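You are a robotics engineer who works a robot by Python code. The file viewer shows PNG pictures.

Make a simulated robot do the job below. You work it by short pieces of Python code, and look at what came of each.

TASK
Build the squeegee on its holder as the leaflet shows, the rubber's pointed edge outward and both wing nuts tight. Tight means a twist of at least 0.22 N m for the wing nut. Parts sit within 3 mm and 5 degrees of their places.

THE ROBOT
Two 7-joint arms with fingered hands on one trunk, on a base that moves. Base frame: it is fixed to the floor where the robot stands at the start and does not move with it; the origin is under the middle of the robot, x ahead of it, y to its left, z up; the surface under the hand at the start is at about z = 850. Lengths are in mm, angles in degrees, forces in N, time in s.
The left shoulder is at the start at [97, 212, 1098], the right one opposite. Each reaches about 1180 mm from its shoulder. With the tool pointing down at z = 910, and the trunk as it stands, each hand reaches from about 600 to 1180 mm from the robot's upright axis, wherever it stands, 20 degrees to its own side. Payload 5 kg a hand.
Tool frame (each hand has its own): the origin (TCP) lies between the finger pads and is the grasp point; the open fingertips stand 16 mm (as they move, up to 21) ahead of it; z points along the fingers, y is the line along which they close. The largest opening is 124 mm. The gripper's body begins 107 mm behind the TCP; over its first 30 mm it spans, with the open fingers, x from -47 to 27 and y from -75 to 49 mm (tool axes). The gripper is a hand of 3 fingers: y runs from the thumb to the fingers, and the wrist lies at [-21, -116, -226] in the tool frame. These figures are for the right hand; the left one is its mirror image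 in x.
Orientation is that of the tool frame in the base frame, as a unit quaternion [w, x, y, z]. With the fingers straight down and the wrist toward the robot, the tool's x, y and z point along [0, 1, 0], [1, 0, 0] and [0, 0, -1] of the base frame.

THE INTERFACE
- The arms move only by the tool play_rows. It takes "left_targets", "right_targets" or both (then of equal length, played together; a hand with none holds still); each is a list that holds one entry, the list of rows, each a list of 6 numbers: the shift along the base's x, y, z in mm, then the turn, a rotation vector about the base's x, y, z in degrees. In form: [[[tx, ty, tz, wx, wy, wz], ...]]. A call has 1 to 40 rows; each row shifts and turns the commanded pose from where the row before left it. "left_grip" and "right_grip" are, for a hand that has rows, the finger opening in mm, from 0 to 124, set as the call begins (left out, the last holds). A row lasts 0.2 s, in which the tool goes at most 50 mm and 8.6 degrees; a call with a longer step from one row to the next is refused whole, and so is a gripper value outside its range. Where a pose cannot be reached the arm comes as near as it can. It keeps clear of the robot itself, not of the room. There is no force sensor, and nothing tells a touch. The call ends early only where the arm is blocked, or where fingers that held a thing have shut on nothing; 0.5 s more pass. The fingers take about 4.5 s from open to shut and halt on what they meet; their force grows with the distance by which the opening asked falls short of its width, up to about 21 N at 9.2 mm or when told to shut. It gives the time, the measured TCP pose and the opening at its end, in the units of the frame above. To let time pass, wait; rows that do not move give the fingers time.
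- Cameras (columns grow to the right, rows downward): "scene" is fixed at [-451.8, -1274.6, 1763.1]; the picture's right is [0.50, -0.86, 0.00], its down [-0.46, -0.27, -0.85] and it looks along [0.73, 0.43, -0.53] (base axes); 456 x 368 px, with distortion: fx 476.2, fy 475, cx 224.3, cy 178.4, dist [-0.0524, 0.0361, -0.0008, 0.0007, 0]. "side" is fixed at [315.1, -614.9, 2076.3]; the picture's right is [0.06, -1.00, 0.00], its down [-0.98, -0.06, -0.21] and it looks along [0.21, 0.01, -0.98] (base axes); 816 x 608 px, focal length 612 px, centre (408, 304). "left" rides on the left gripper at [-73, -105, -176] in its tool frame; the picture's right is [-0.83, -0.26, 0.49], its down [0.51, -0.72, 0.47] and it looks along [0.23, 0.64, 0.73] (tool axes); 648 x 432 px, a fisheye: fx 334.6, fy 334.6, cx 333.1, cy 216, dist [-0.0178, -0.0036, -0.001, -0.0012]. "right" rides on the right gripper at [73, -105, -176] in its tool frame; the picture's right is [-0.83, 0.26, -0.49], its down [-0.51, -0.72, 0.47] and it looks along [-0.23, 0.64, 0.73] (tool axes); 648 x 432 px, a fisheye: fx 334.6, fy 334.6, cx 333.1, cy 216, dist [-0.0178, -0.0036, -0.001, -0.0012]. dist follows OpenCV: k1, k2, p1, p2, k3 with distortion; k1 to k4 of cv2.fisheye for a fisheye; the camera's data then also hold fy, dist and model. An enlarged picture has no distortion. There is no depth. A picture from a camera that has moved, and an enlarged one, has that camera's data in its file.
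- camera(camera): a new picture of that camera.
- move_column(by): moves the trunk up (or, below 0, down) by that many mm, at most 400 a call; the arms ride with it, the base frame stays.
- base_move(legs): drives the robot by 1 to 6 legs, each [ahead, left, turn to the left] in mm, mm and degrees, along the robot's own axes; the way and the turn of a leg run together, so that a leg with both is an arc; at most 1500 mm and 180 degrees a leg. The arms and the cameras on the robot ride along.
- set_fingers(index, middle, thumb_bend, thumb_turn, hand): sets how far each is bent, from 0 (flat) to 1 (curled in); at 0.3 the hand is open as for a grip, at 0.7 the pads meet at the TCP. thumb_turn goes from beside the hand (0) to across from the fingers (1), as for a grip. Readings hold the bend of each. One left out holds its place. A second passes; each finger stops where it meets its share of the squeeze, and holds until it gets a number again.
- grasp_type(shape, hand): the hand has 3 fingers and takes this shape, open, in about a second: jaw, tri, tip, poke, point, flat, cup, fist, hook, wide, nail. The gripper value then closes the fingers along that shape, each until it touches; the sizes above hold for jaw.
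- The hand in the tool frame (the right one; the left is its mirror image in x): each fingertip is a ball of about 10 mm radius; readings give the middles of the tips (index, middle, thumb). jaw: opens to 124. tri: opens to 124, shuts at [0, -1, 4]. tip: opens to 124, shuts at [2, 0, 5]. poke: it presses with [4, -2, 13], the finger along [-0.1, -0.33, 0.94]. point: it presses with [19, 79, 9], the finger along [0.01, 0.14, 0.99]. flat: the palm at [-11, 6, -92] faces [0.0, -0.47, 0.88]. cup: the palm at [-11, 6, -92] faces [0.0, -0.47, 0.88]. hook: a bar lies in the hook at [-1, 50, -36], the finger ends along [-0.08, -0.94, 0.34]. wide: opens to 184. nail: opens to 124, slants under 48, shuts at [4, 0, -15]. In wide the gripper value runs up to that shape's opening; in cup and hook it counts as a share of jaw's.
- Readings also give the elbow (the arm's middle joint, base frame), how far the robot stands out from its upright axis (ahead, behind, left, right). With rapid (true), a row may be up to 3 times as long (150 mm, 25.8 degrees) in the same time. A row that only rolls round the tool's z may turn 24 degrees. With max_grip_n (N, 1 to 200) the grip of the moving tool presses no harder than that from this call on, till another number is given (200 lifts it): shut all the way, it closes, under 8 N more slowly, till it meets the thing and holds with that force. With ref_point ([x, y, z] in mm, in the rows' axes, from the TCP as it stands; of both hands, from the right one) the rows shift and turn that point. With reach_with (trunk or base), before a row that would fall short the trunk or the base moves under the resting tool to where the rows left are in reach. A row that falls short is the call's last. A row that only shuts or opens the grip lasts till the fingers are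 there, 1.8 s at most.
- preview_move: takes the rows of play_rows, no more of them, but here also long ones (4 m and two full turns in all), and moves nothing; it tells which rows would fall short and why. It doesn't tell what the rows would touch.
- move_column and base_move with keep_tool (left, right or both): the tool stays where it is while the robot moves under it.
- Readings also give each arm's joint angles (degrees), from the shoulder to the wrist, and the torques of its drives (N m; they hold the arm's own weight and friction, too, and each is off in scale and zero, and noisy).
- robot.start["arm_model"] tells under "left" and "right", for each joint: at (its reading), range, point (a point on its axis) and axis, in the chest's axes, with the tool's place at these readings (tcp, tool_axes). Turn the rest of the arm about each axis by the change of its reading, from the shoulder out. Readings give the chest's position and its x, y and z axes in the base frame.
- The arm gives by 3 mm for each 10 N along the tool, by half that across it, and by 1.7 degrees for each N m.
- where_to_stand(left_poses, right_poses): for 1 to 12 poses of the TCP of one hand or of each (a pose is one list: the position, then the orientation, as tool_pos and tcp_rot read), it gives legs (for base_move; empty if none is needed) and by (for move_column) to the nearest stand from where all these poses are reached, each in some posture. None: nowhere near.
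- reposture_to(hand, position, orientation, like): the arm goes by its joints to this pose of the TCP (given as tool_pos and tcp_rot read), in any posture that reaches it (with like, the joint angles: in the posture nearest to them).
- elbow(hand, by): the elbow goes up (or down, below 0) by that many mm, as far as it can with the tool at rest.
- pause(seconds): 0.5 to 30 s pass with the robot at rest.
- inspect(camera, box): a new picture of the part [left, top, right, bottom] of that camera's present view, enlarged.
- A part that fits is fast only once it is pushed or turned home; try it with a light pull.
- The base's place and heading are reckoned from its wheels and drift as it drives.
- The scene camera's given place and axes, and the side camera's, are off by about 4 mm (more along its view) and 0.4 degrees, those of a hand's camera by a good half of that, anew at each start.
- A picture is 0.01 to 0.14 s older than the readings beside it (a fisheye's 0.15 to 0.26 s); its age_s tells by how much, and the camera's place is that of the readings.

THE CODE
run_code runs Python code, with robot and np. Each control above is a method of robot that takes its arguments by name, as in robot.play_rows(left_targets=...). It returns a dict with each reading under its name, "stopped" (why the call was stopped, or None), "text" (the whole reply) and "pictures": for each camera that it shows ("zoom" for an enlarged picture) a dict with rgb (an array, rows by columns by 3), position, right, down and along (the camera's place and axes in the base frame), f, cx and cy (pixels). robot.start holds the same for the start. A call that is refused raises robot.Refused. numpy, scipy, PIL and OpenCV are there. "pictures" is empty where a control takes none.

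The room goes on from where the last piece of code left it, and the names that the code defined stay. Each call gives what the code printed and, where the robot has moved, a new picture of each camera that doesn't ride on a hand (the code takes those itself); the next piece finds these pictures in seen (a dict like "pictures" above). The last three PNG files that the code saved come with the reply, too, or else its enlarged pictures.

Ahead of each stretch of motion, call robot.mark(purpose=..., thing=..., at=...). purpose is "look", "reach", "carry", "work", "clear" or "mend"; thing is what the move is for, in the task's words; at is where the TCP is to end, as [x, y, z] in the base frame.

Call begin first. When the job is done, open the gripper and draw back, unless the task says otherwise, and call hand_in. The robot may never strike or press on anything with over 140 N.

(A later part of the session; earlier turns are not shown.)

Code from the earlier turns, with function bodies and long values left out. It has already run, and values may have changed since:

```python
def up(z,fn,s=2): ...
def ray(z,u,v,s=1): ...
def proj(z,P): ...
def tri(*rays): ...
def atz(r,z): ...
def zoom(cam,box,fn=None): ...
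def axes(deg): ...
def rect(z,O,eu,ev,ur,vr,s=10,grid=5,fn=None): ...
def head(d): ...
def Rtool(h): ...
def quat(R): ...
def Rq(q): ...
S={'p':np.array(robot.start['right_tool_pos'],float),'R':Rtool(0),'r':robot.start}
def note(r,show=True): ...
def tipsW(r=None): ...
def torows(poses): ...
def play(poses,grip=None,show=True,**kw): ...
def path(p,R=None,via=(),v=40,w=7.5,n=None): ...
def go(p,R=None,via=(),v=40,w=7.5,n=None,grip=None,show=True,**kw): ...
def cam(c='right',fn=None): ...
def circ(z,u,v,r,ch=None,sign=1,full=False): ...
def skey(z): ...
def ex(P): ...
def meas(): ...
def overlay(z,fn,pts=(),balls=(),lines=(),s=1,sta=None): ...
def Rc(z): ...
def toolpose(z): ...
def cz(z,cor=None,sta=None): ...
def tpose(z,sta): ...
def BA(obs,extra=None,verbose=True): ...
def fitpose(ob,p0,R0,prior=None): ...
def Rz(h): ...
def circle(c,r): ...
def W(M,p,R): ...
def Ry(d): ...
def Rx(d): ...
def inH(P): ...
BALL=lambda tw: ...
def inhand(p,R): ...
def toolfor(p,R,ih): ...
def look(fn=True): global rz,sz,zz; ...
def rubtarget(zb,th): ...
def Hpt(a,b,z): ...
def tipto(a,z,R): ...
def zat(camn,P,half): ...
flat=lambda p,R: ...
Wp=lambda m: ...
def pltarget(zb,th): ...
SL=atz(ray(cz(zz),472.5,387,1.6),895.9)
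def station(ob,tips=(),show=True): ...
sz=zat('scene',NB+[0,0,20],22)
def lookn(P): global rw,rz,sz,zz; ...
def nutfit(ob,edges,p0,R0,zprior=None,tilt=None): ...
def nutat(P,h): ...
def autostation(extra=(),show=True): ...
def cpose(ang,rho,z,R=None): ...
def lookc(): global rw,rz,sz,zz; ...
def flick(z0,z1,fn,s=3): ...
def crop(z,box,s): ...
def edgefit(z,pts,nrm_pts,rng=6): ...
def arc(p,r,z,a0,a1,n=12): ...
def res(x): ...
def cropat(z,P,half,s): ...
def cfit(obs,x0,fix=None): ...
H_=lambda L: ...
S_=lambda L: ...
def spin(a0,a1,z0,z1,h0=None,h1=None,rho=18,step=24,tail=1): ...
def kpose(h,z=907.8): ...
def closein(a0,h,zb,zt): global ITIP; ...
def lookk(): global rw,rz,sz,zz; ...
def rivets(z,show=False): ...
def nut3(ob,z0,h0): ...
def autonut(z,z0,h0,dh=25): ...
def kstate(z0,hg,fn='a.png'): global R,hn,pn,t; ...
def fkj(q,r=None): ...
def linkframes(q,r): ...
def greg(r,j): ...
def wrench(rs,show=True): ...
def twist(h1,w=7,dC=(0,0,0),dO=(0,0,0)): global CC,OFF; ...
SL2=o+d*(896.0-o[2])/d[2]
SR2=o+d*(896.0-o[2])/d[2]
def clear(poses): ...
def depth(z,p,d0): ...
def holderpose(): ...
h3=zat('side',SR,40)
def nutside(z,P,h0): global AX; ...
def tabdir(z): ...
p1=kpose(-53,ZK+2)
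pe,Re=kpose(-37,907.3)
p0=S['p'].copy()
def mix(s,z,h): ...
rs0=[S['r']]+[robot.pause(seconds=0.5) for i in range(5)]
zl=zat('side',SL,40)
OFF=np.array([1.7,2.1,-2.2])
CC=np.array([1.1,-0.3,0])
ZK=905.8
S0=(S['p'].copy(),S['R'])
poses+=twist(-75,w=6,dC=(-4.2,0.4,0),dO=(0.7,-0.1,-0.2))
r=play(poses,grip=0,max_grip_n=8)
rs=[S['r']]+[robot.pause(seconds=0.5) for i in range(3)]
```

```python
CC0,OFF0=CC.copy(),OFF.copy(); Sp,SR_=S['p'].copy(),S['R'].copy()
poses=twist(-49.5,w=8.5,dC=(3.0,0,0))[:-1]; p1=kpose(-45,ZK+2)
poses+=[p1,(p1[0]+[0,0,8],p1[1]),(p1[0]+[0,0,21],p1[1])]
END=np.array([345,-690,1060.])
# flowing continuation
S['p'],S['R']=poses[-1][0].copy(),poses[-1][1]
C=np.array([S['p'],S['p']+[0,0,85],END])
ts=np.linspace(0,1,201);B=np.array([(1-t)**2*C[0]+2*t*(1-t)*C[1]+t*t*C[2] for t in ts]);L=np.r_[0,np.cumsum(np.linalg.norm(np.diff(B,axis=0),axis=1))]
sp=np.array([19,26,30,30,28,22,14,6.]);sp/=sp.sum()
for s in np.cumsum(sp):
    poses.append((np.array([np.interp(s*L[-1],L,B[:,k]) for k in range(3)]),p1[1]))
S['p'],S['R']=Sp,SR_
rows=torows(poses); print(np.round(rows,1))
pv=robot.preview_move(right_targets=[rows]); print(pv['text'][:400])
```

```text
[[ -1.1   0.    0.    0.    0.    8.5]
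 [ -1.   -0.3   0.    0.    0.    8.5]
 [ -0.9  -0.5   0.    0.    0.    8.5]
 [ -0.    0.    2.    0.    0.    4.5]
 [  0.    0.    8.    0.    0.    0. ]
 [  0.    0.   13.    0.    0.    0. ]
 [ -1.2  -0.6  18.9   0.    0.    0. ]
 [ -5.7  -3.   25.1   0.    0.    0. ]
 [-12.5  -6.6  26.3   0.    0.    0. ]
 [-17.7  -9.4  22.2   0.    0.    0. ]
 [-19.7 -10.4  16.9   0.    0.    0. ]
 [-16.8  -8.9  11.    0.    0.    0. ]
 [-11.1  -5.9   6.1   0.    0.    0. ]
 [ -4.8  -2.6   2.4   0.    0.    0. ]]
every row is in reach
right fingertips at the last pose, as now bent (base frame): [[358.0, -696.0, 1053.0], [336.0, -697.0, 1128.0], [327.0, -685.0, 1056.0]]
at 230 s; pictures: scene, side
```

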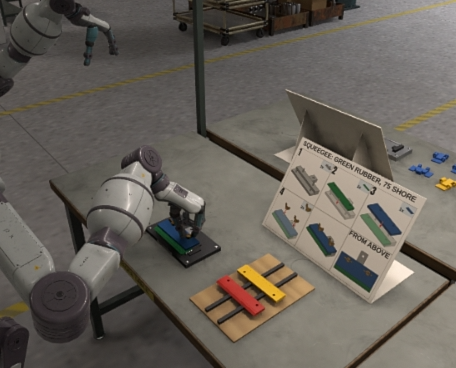

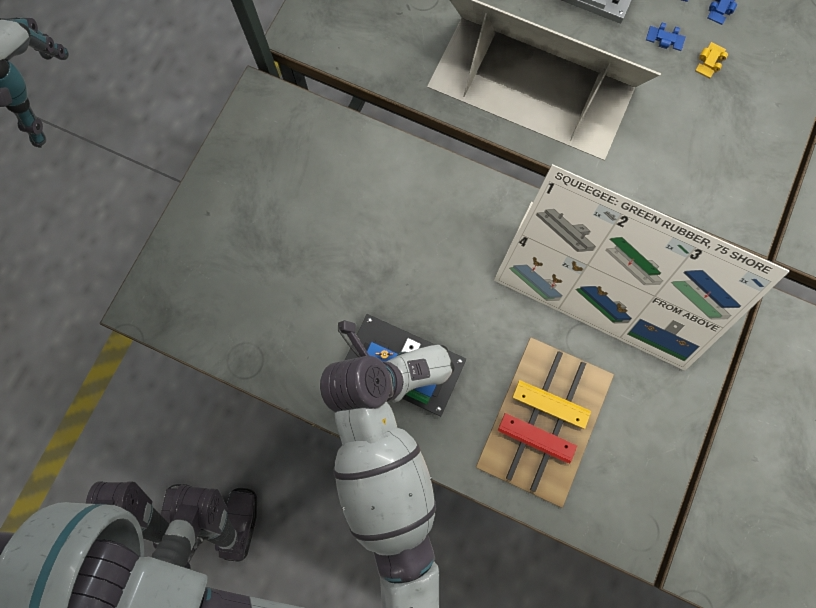

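```python
robot.mark(purpose='clear',thing='wing nut',at=END.tolist())
r=play(poses,grip=124,max_grip_n=200)
print(S['r']['text'])
zr=zat('side',SR2,40); zl=zat('side',SL2,40)
print(nutside(zr,SR2,-81)); print(nutside(zl,SL2,-87))
zz=zoom('side',[335,314,471,416]); sz=zoom('scene',[142,207,218,268])
from PIL import Image
Image.fromarray(zz['rgb']).save('/tmp/f_side.png'); Image.fromarray(sz['rgb']).resize((912,736),Image.LANCZOS).save('/tmp/f_scene.png')
lf=zoom('side',[495,160,790,380]); Image.fromarray(lf['rgb']).save('/tmp/f_leaf.png')
```

```text
t 233.5 stop None pos [ 344.4 -690.3 1058.4] d [-0.6 -0.3 -1.6] head -45.08 dR [-0.12 -0.3  -0.08] gap 110.7
  tips [[0.2, 71.0, 2.4], [-12.8, -3.6, -57.5], [0.3, -72.5, 2.1]] bend [0.3, 0.93, 0.34, 0.97]
  q [-14.4, 52.4, 80.7, 130.4, 59.2, -100.7, 37.0] tau [-3.19, 23.97, 15.14, 1.64, -0.52, 1.12, 0.19] chest [63.0, 0.9, 1213.3] elbow [-100.9, -612.2, 1010.2]
time: 233.5
left_tool_pos: [784.4, -44.6, 1238.1]
left_tcp_rot: [0.002, 0.707, 0.707, -0.004]
left_finger_gap: 123.4
left_shape: jaw
left_bend: [0.3, 0.3, 0.3, 0.97]
left_fingertips: [[-9.5, 70.8, 3.2], [16.1, 70.9, 5.3], [0.0, -72.5, 2.1]]
left_joint angles: [112.8, 12.0, -45.9, 92.8, 43.3, -115.2, 52.3]
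left_joint torques: [38.93, 0.22, 10.66, 4.59, -0.48, 0.68, -0.01]
left_elbow: [553.0, 287.0, 1169.7]
right_tool_pos: [344.4, -690.3, 1058.4]
right_tcp_rot: [0.002, 0.924, 0.382, 0.002]
right_finger_gap: 110.7
right_shape: tip
right_bend: [0.3, 0.93, 0.34, 0.97]
right_fingertips: [[0.2, 71.0, 2.4], [-12.8, -3.6, -57.5], [0.3, -72.5, 2.1]]
right_joint angles: [-14.4, 52.4, 80.7, 130.4, 59.2, -100.7, 37.0]
right_joint torques: [-3.19, 23.97, 15.14, 1.64, -0.52, 1.12, 0.19]
right_elbow: [-100.9, -612.2, 1010.2]
right joints allow a turn about the tool's z of: [60.0, -150.0]
trunk travel left (down, up): [-397.0, 166.0]
robot x, y, heading: [0.0, 1.4, -0.2]
stands out: [880.0, 272.0, 374.0, 757.0]
chest position: [63.0, 0.9, 1213.3]
chest axes: [[0.8671, 0.0, -0.4981], [0.0, 1.0, 0.0], [0.4981, 0.0, 0.8671]]
(array([ 436.93, -640.88,  897.3 ]), np.float64(-81.15202118034942), np.float64(54.82670567565477))
(array([ 466.27, -566.62,  897.3 ]), np.float64(-87.27752001827587), np.float64(55.32909645129822))
at 235 s; pictures: scene, side, f_side.png, f_scene.png, f_leaf.png
```

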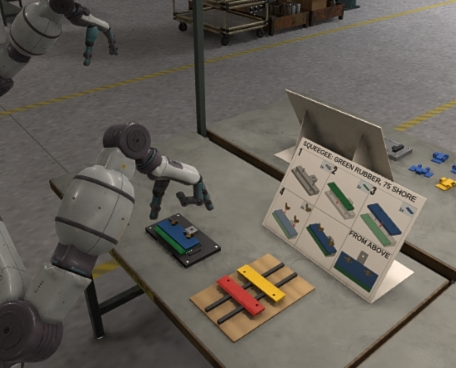

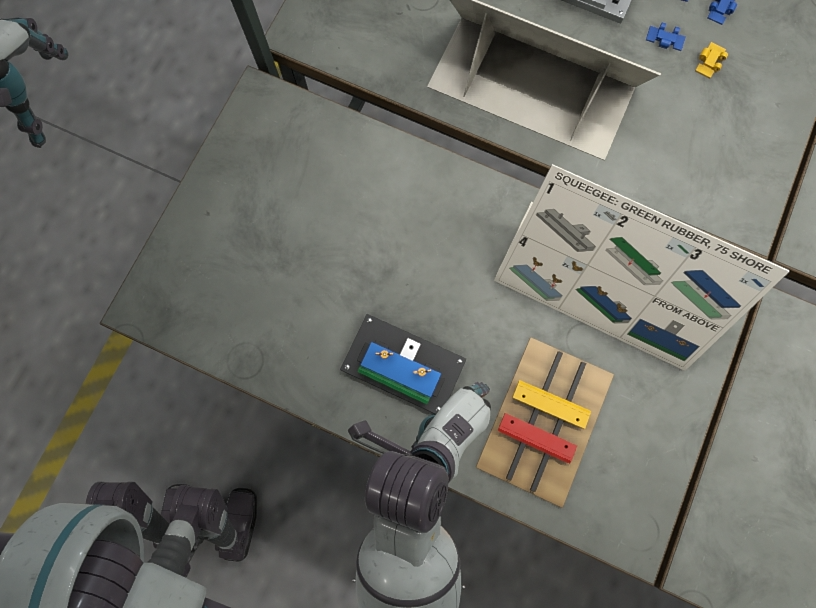

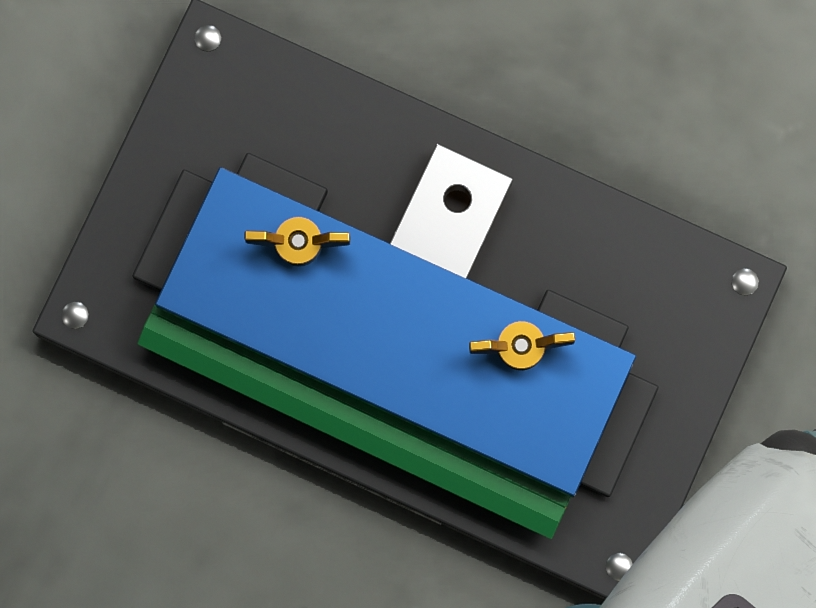

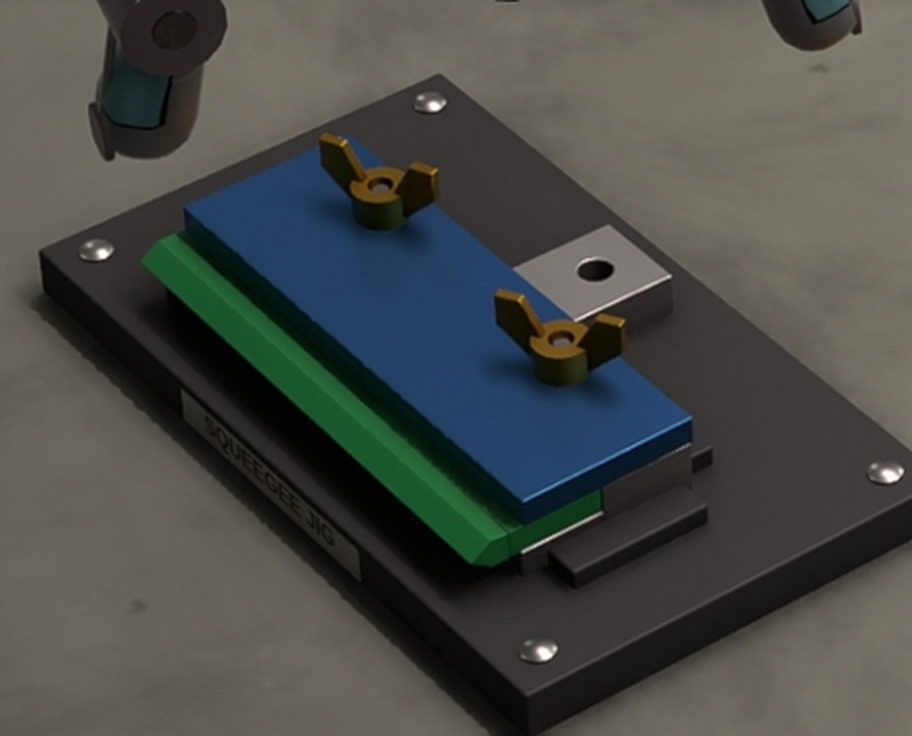

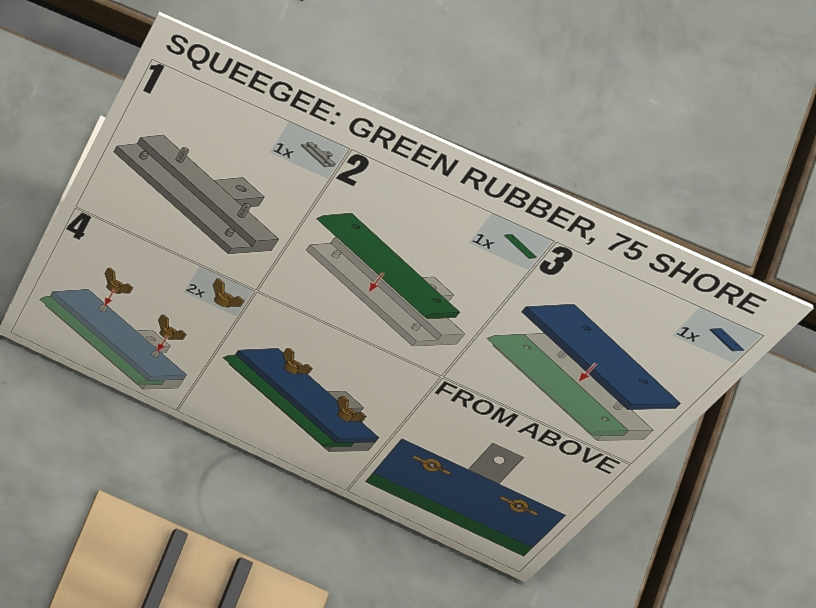

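```python
z1=zat('right',[451,-604,890],60); Image.fromarray(z1['rgb']).resize((z1['rgb'].shape[1]*2,z1['rgb'].shape[0]*2),Image.LANCZOS).save('/tmp/g1.png')
z2=zoom('side',[565,275,645,335]); Image.fromarray(z2['rgb']).save('/tmp/g2.png')
z3=zoom('scene',[162,213,202,245]); Image.fromarray(z3['rgb']).resize((912,736),Image.LANCZOS).save('/tmp/g3.png')
zr=zat('side',SR2,40); zl=zat('side',SL2,40)
print(nutside(zr,SR2,-81)); print(nutside(zl,SL2,-87))
```

```text
(array([ 436.93, -640.88,  897.3 ]), np.float64(-81.1436803187151), np.float64(54.809418369448366))
(array([ 466.27, -566.62,  897.3 ]), np.float64(-87.27062488530387), np.float64(55.28833765855995))
at 239 s; pictures: g1.png, g2.png, g3.png
```

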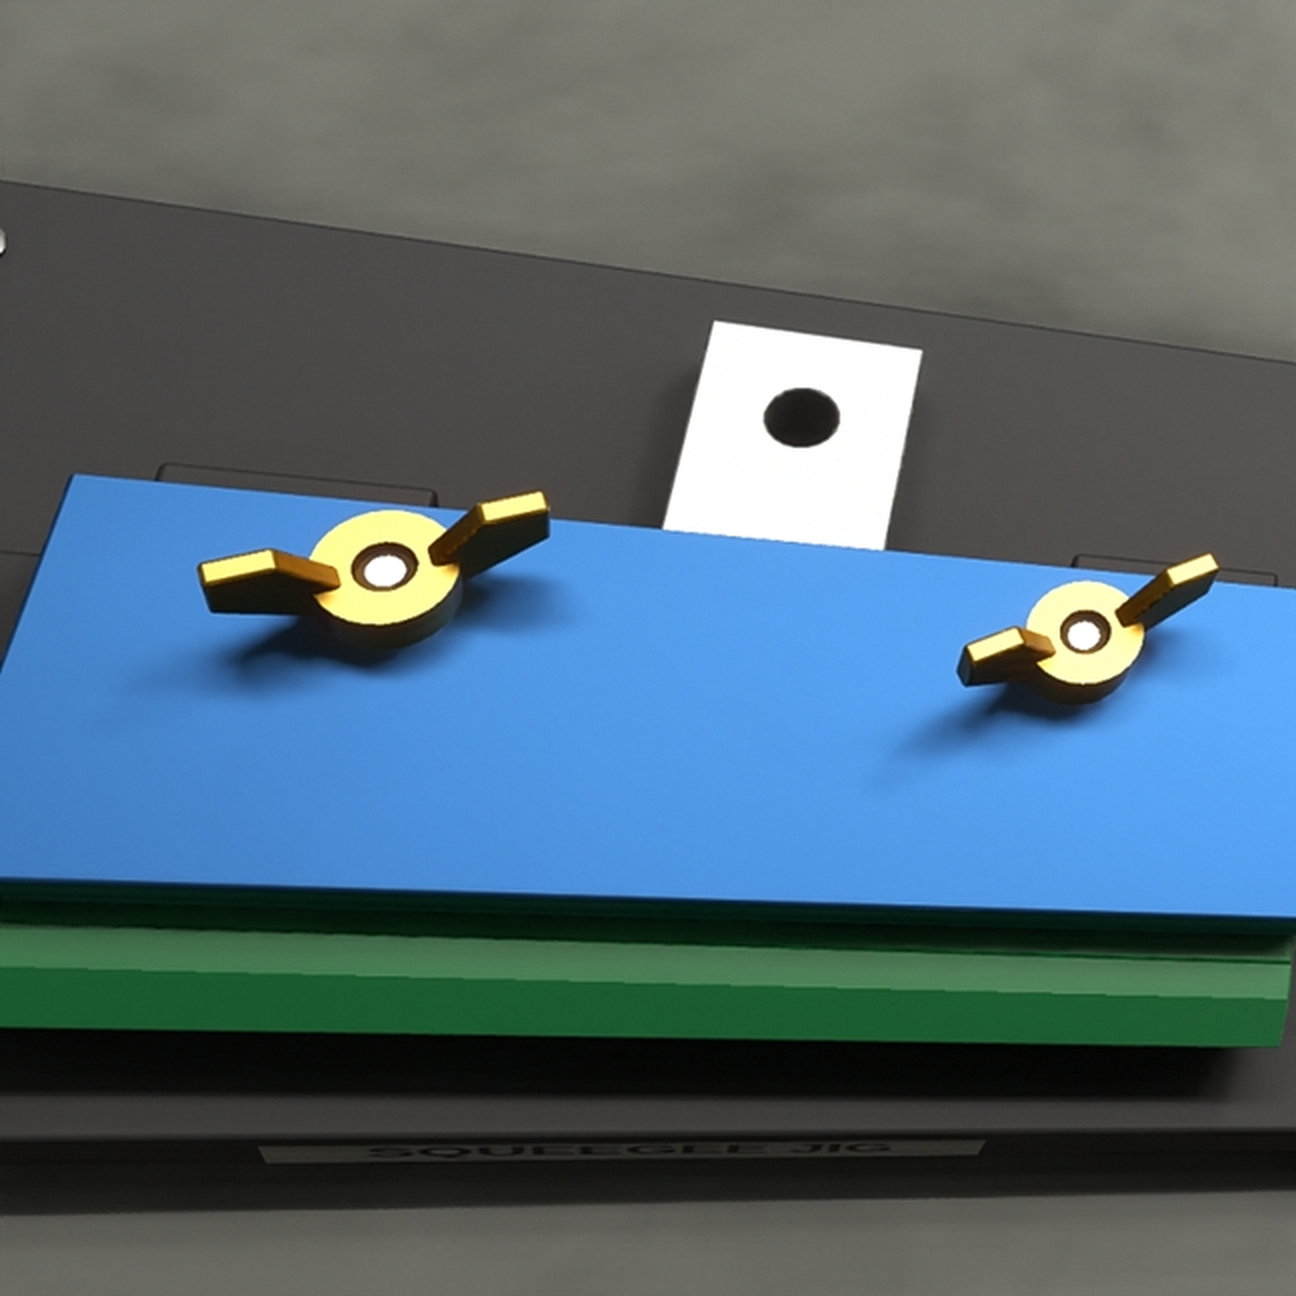

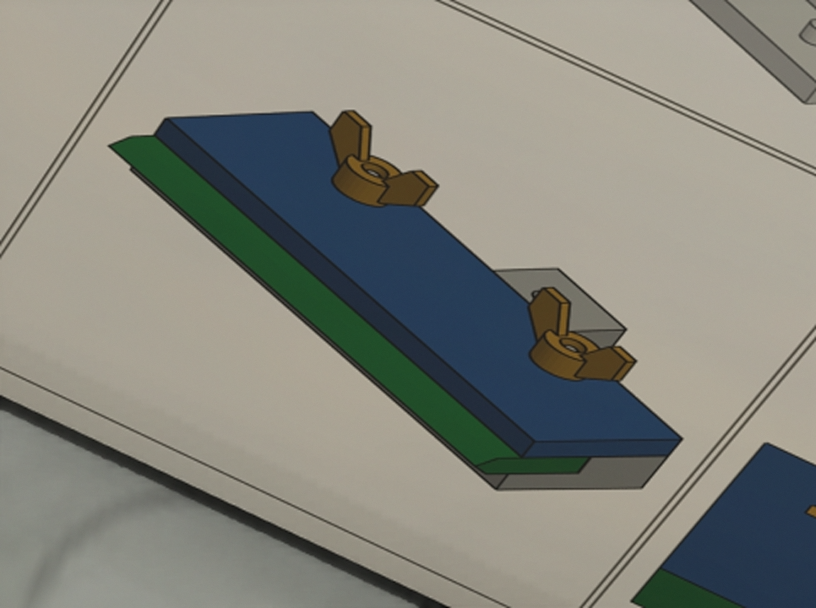

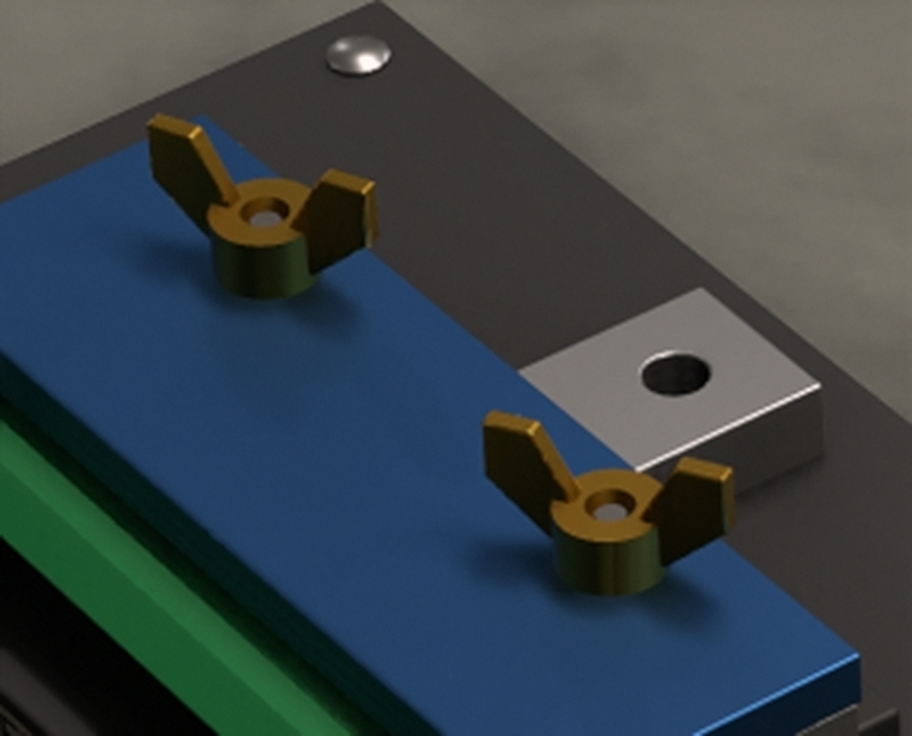

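Request:
hand_in()

```text
Handed in.
```

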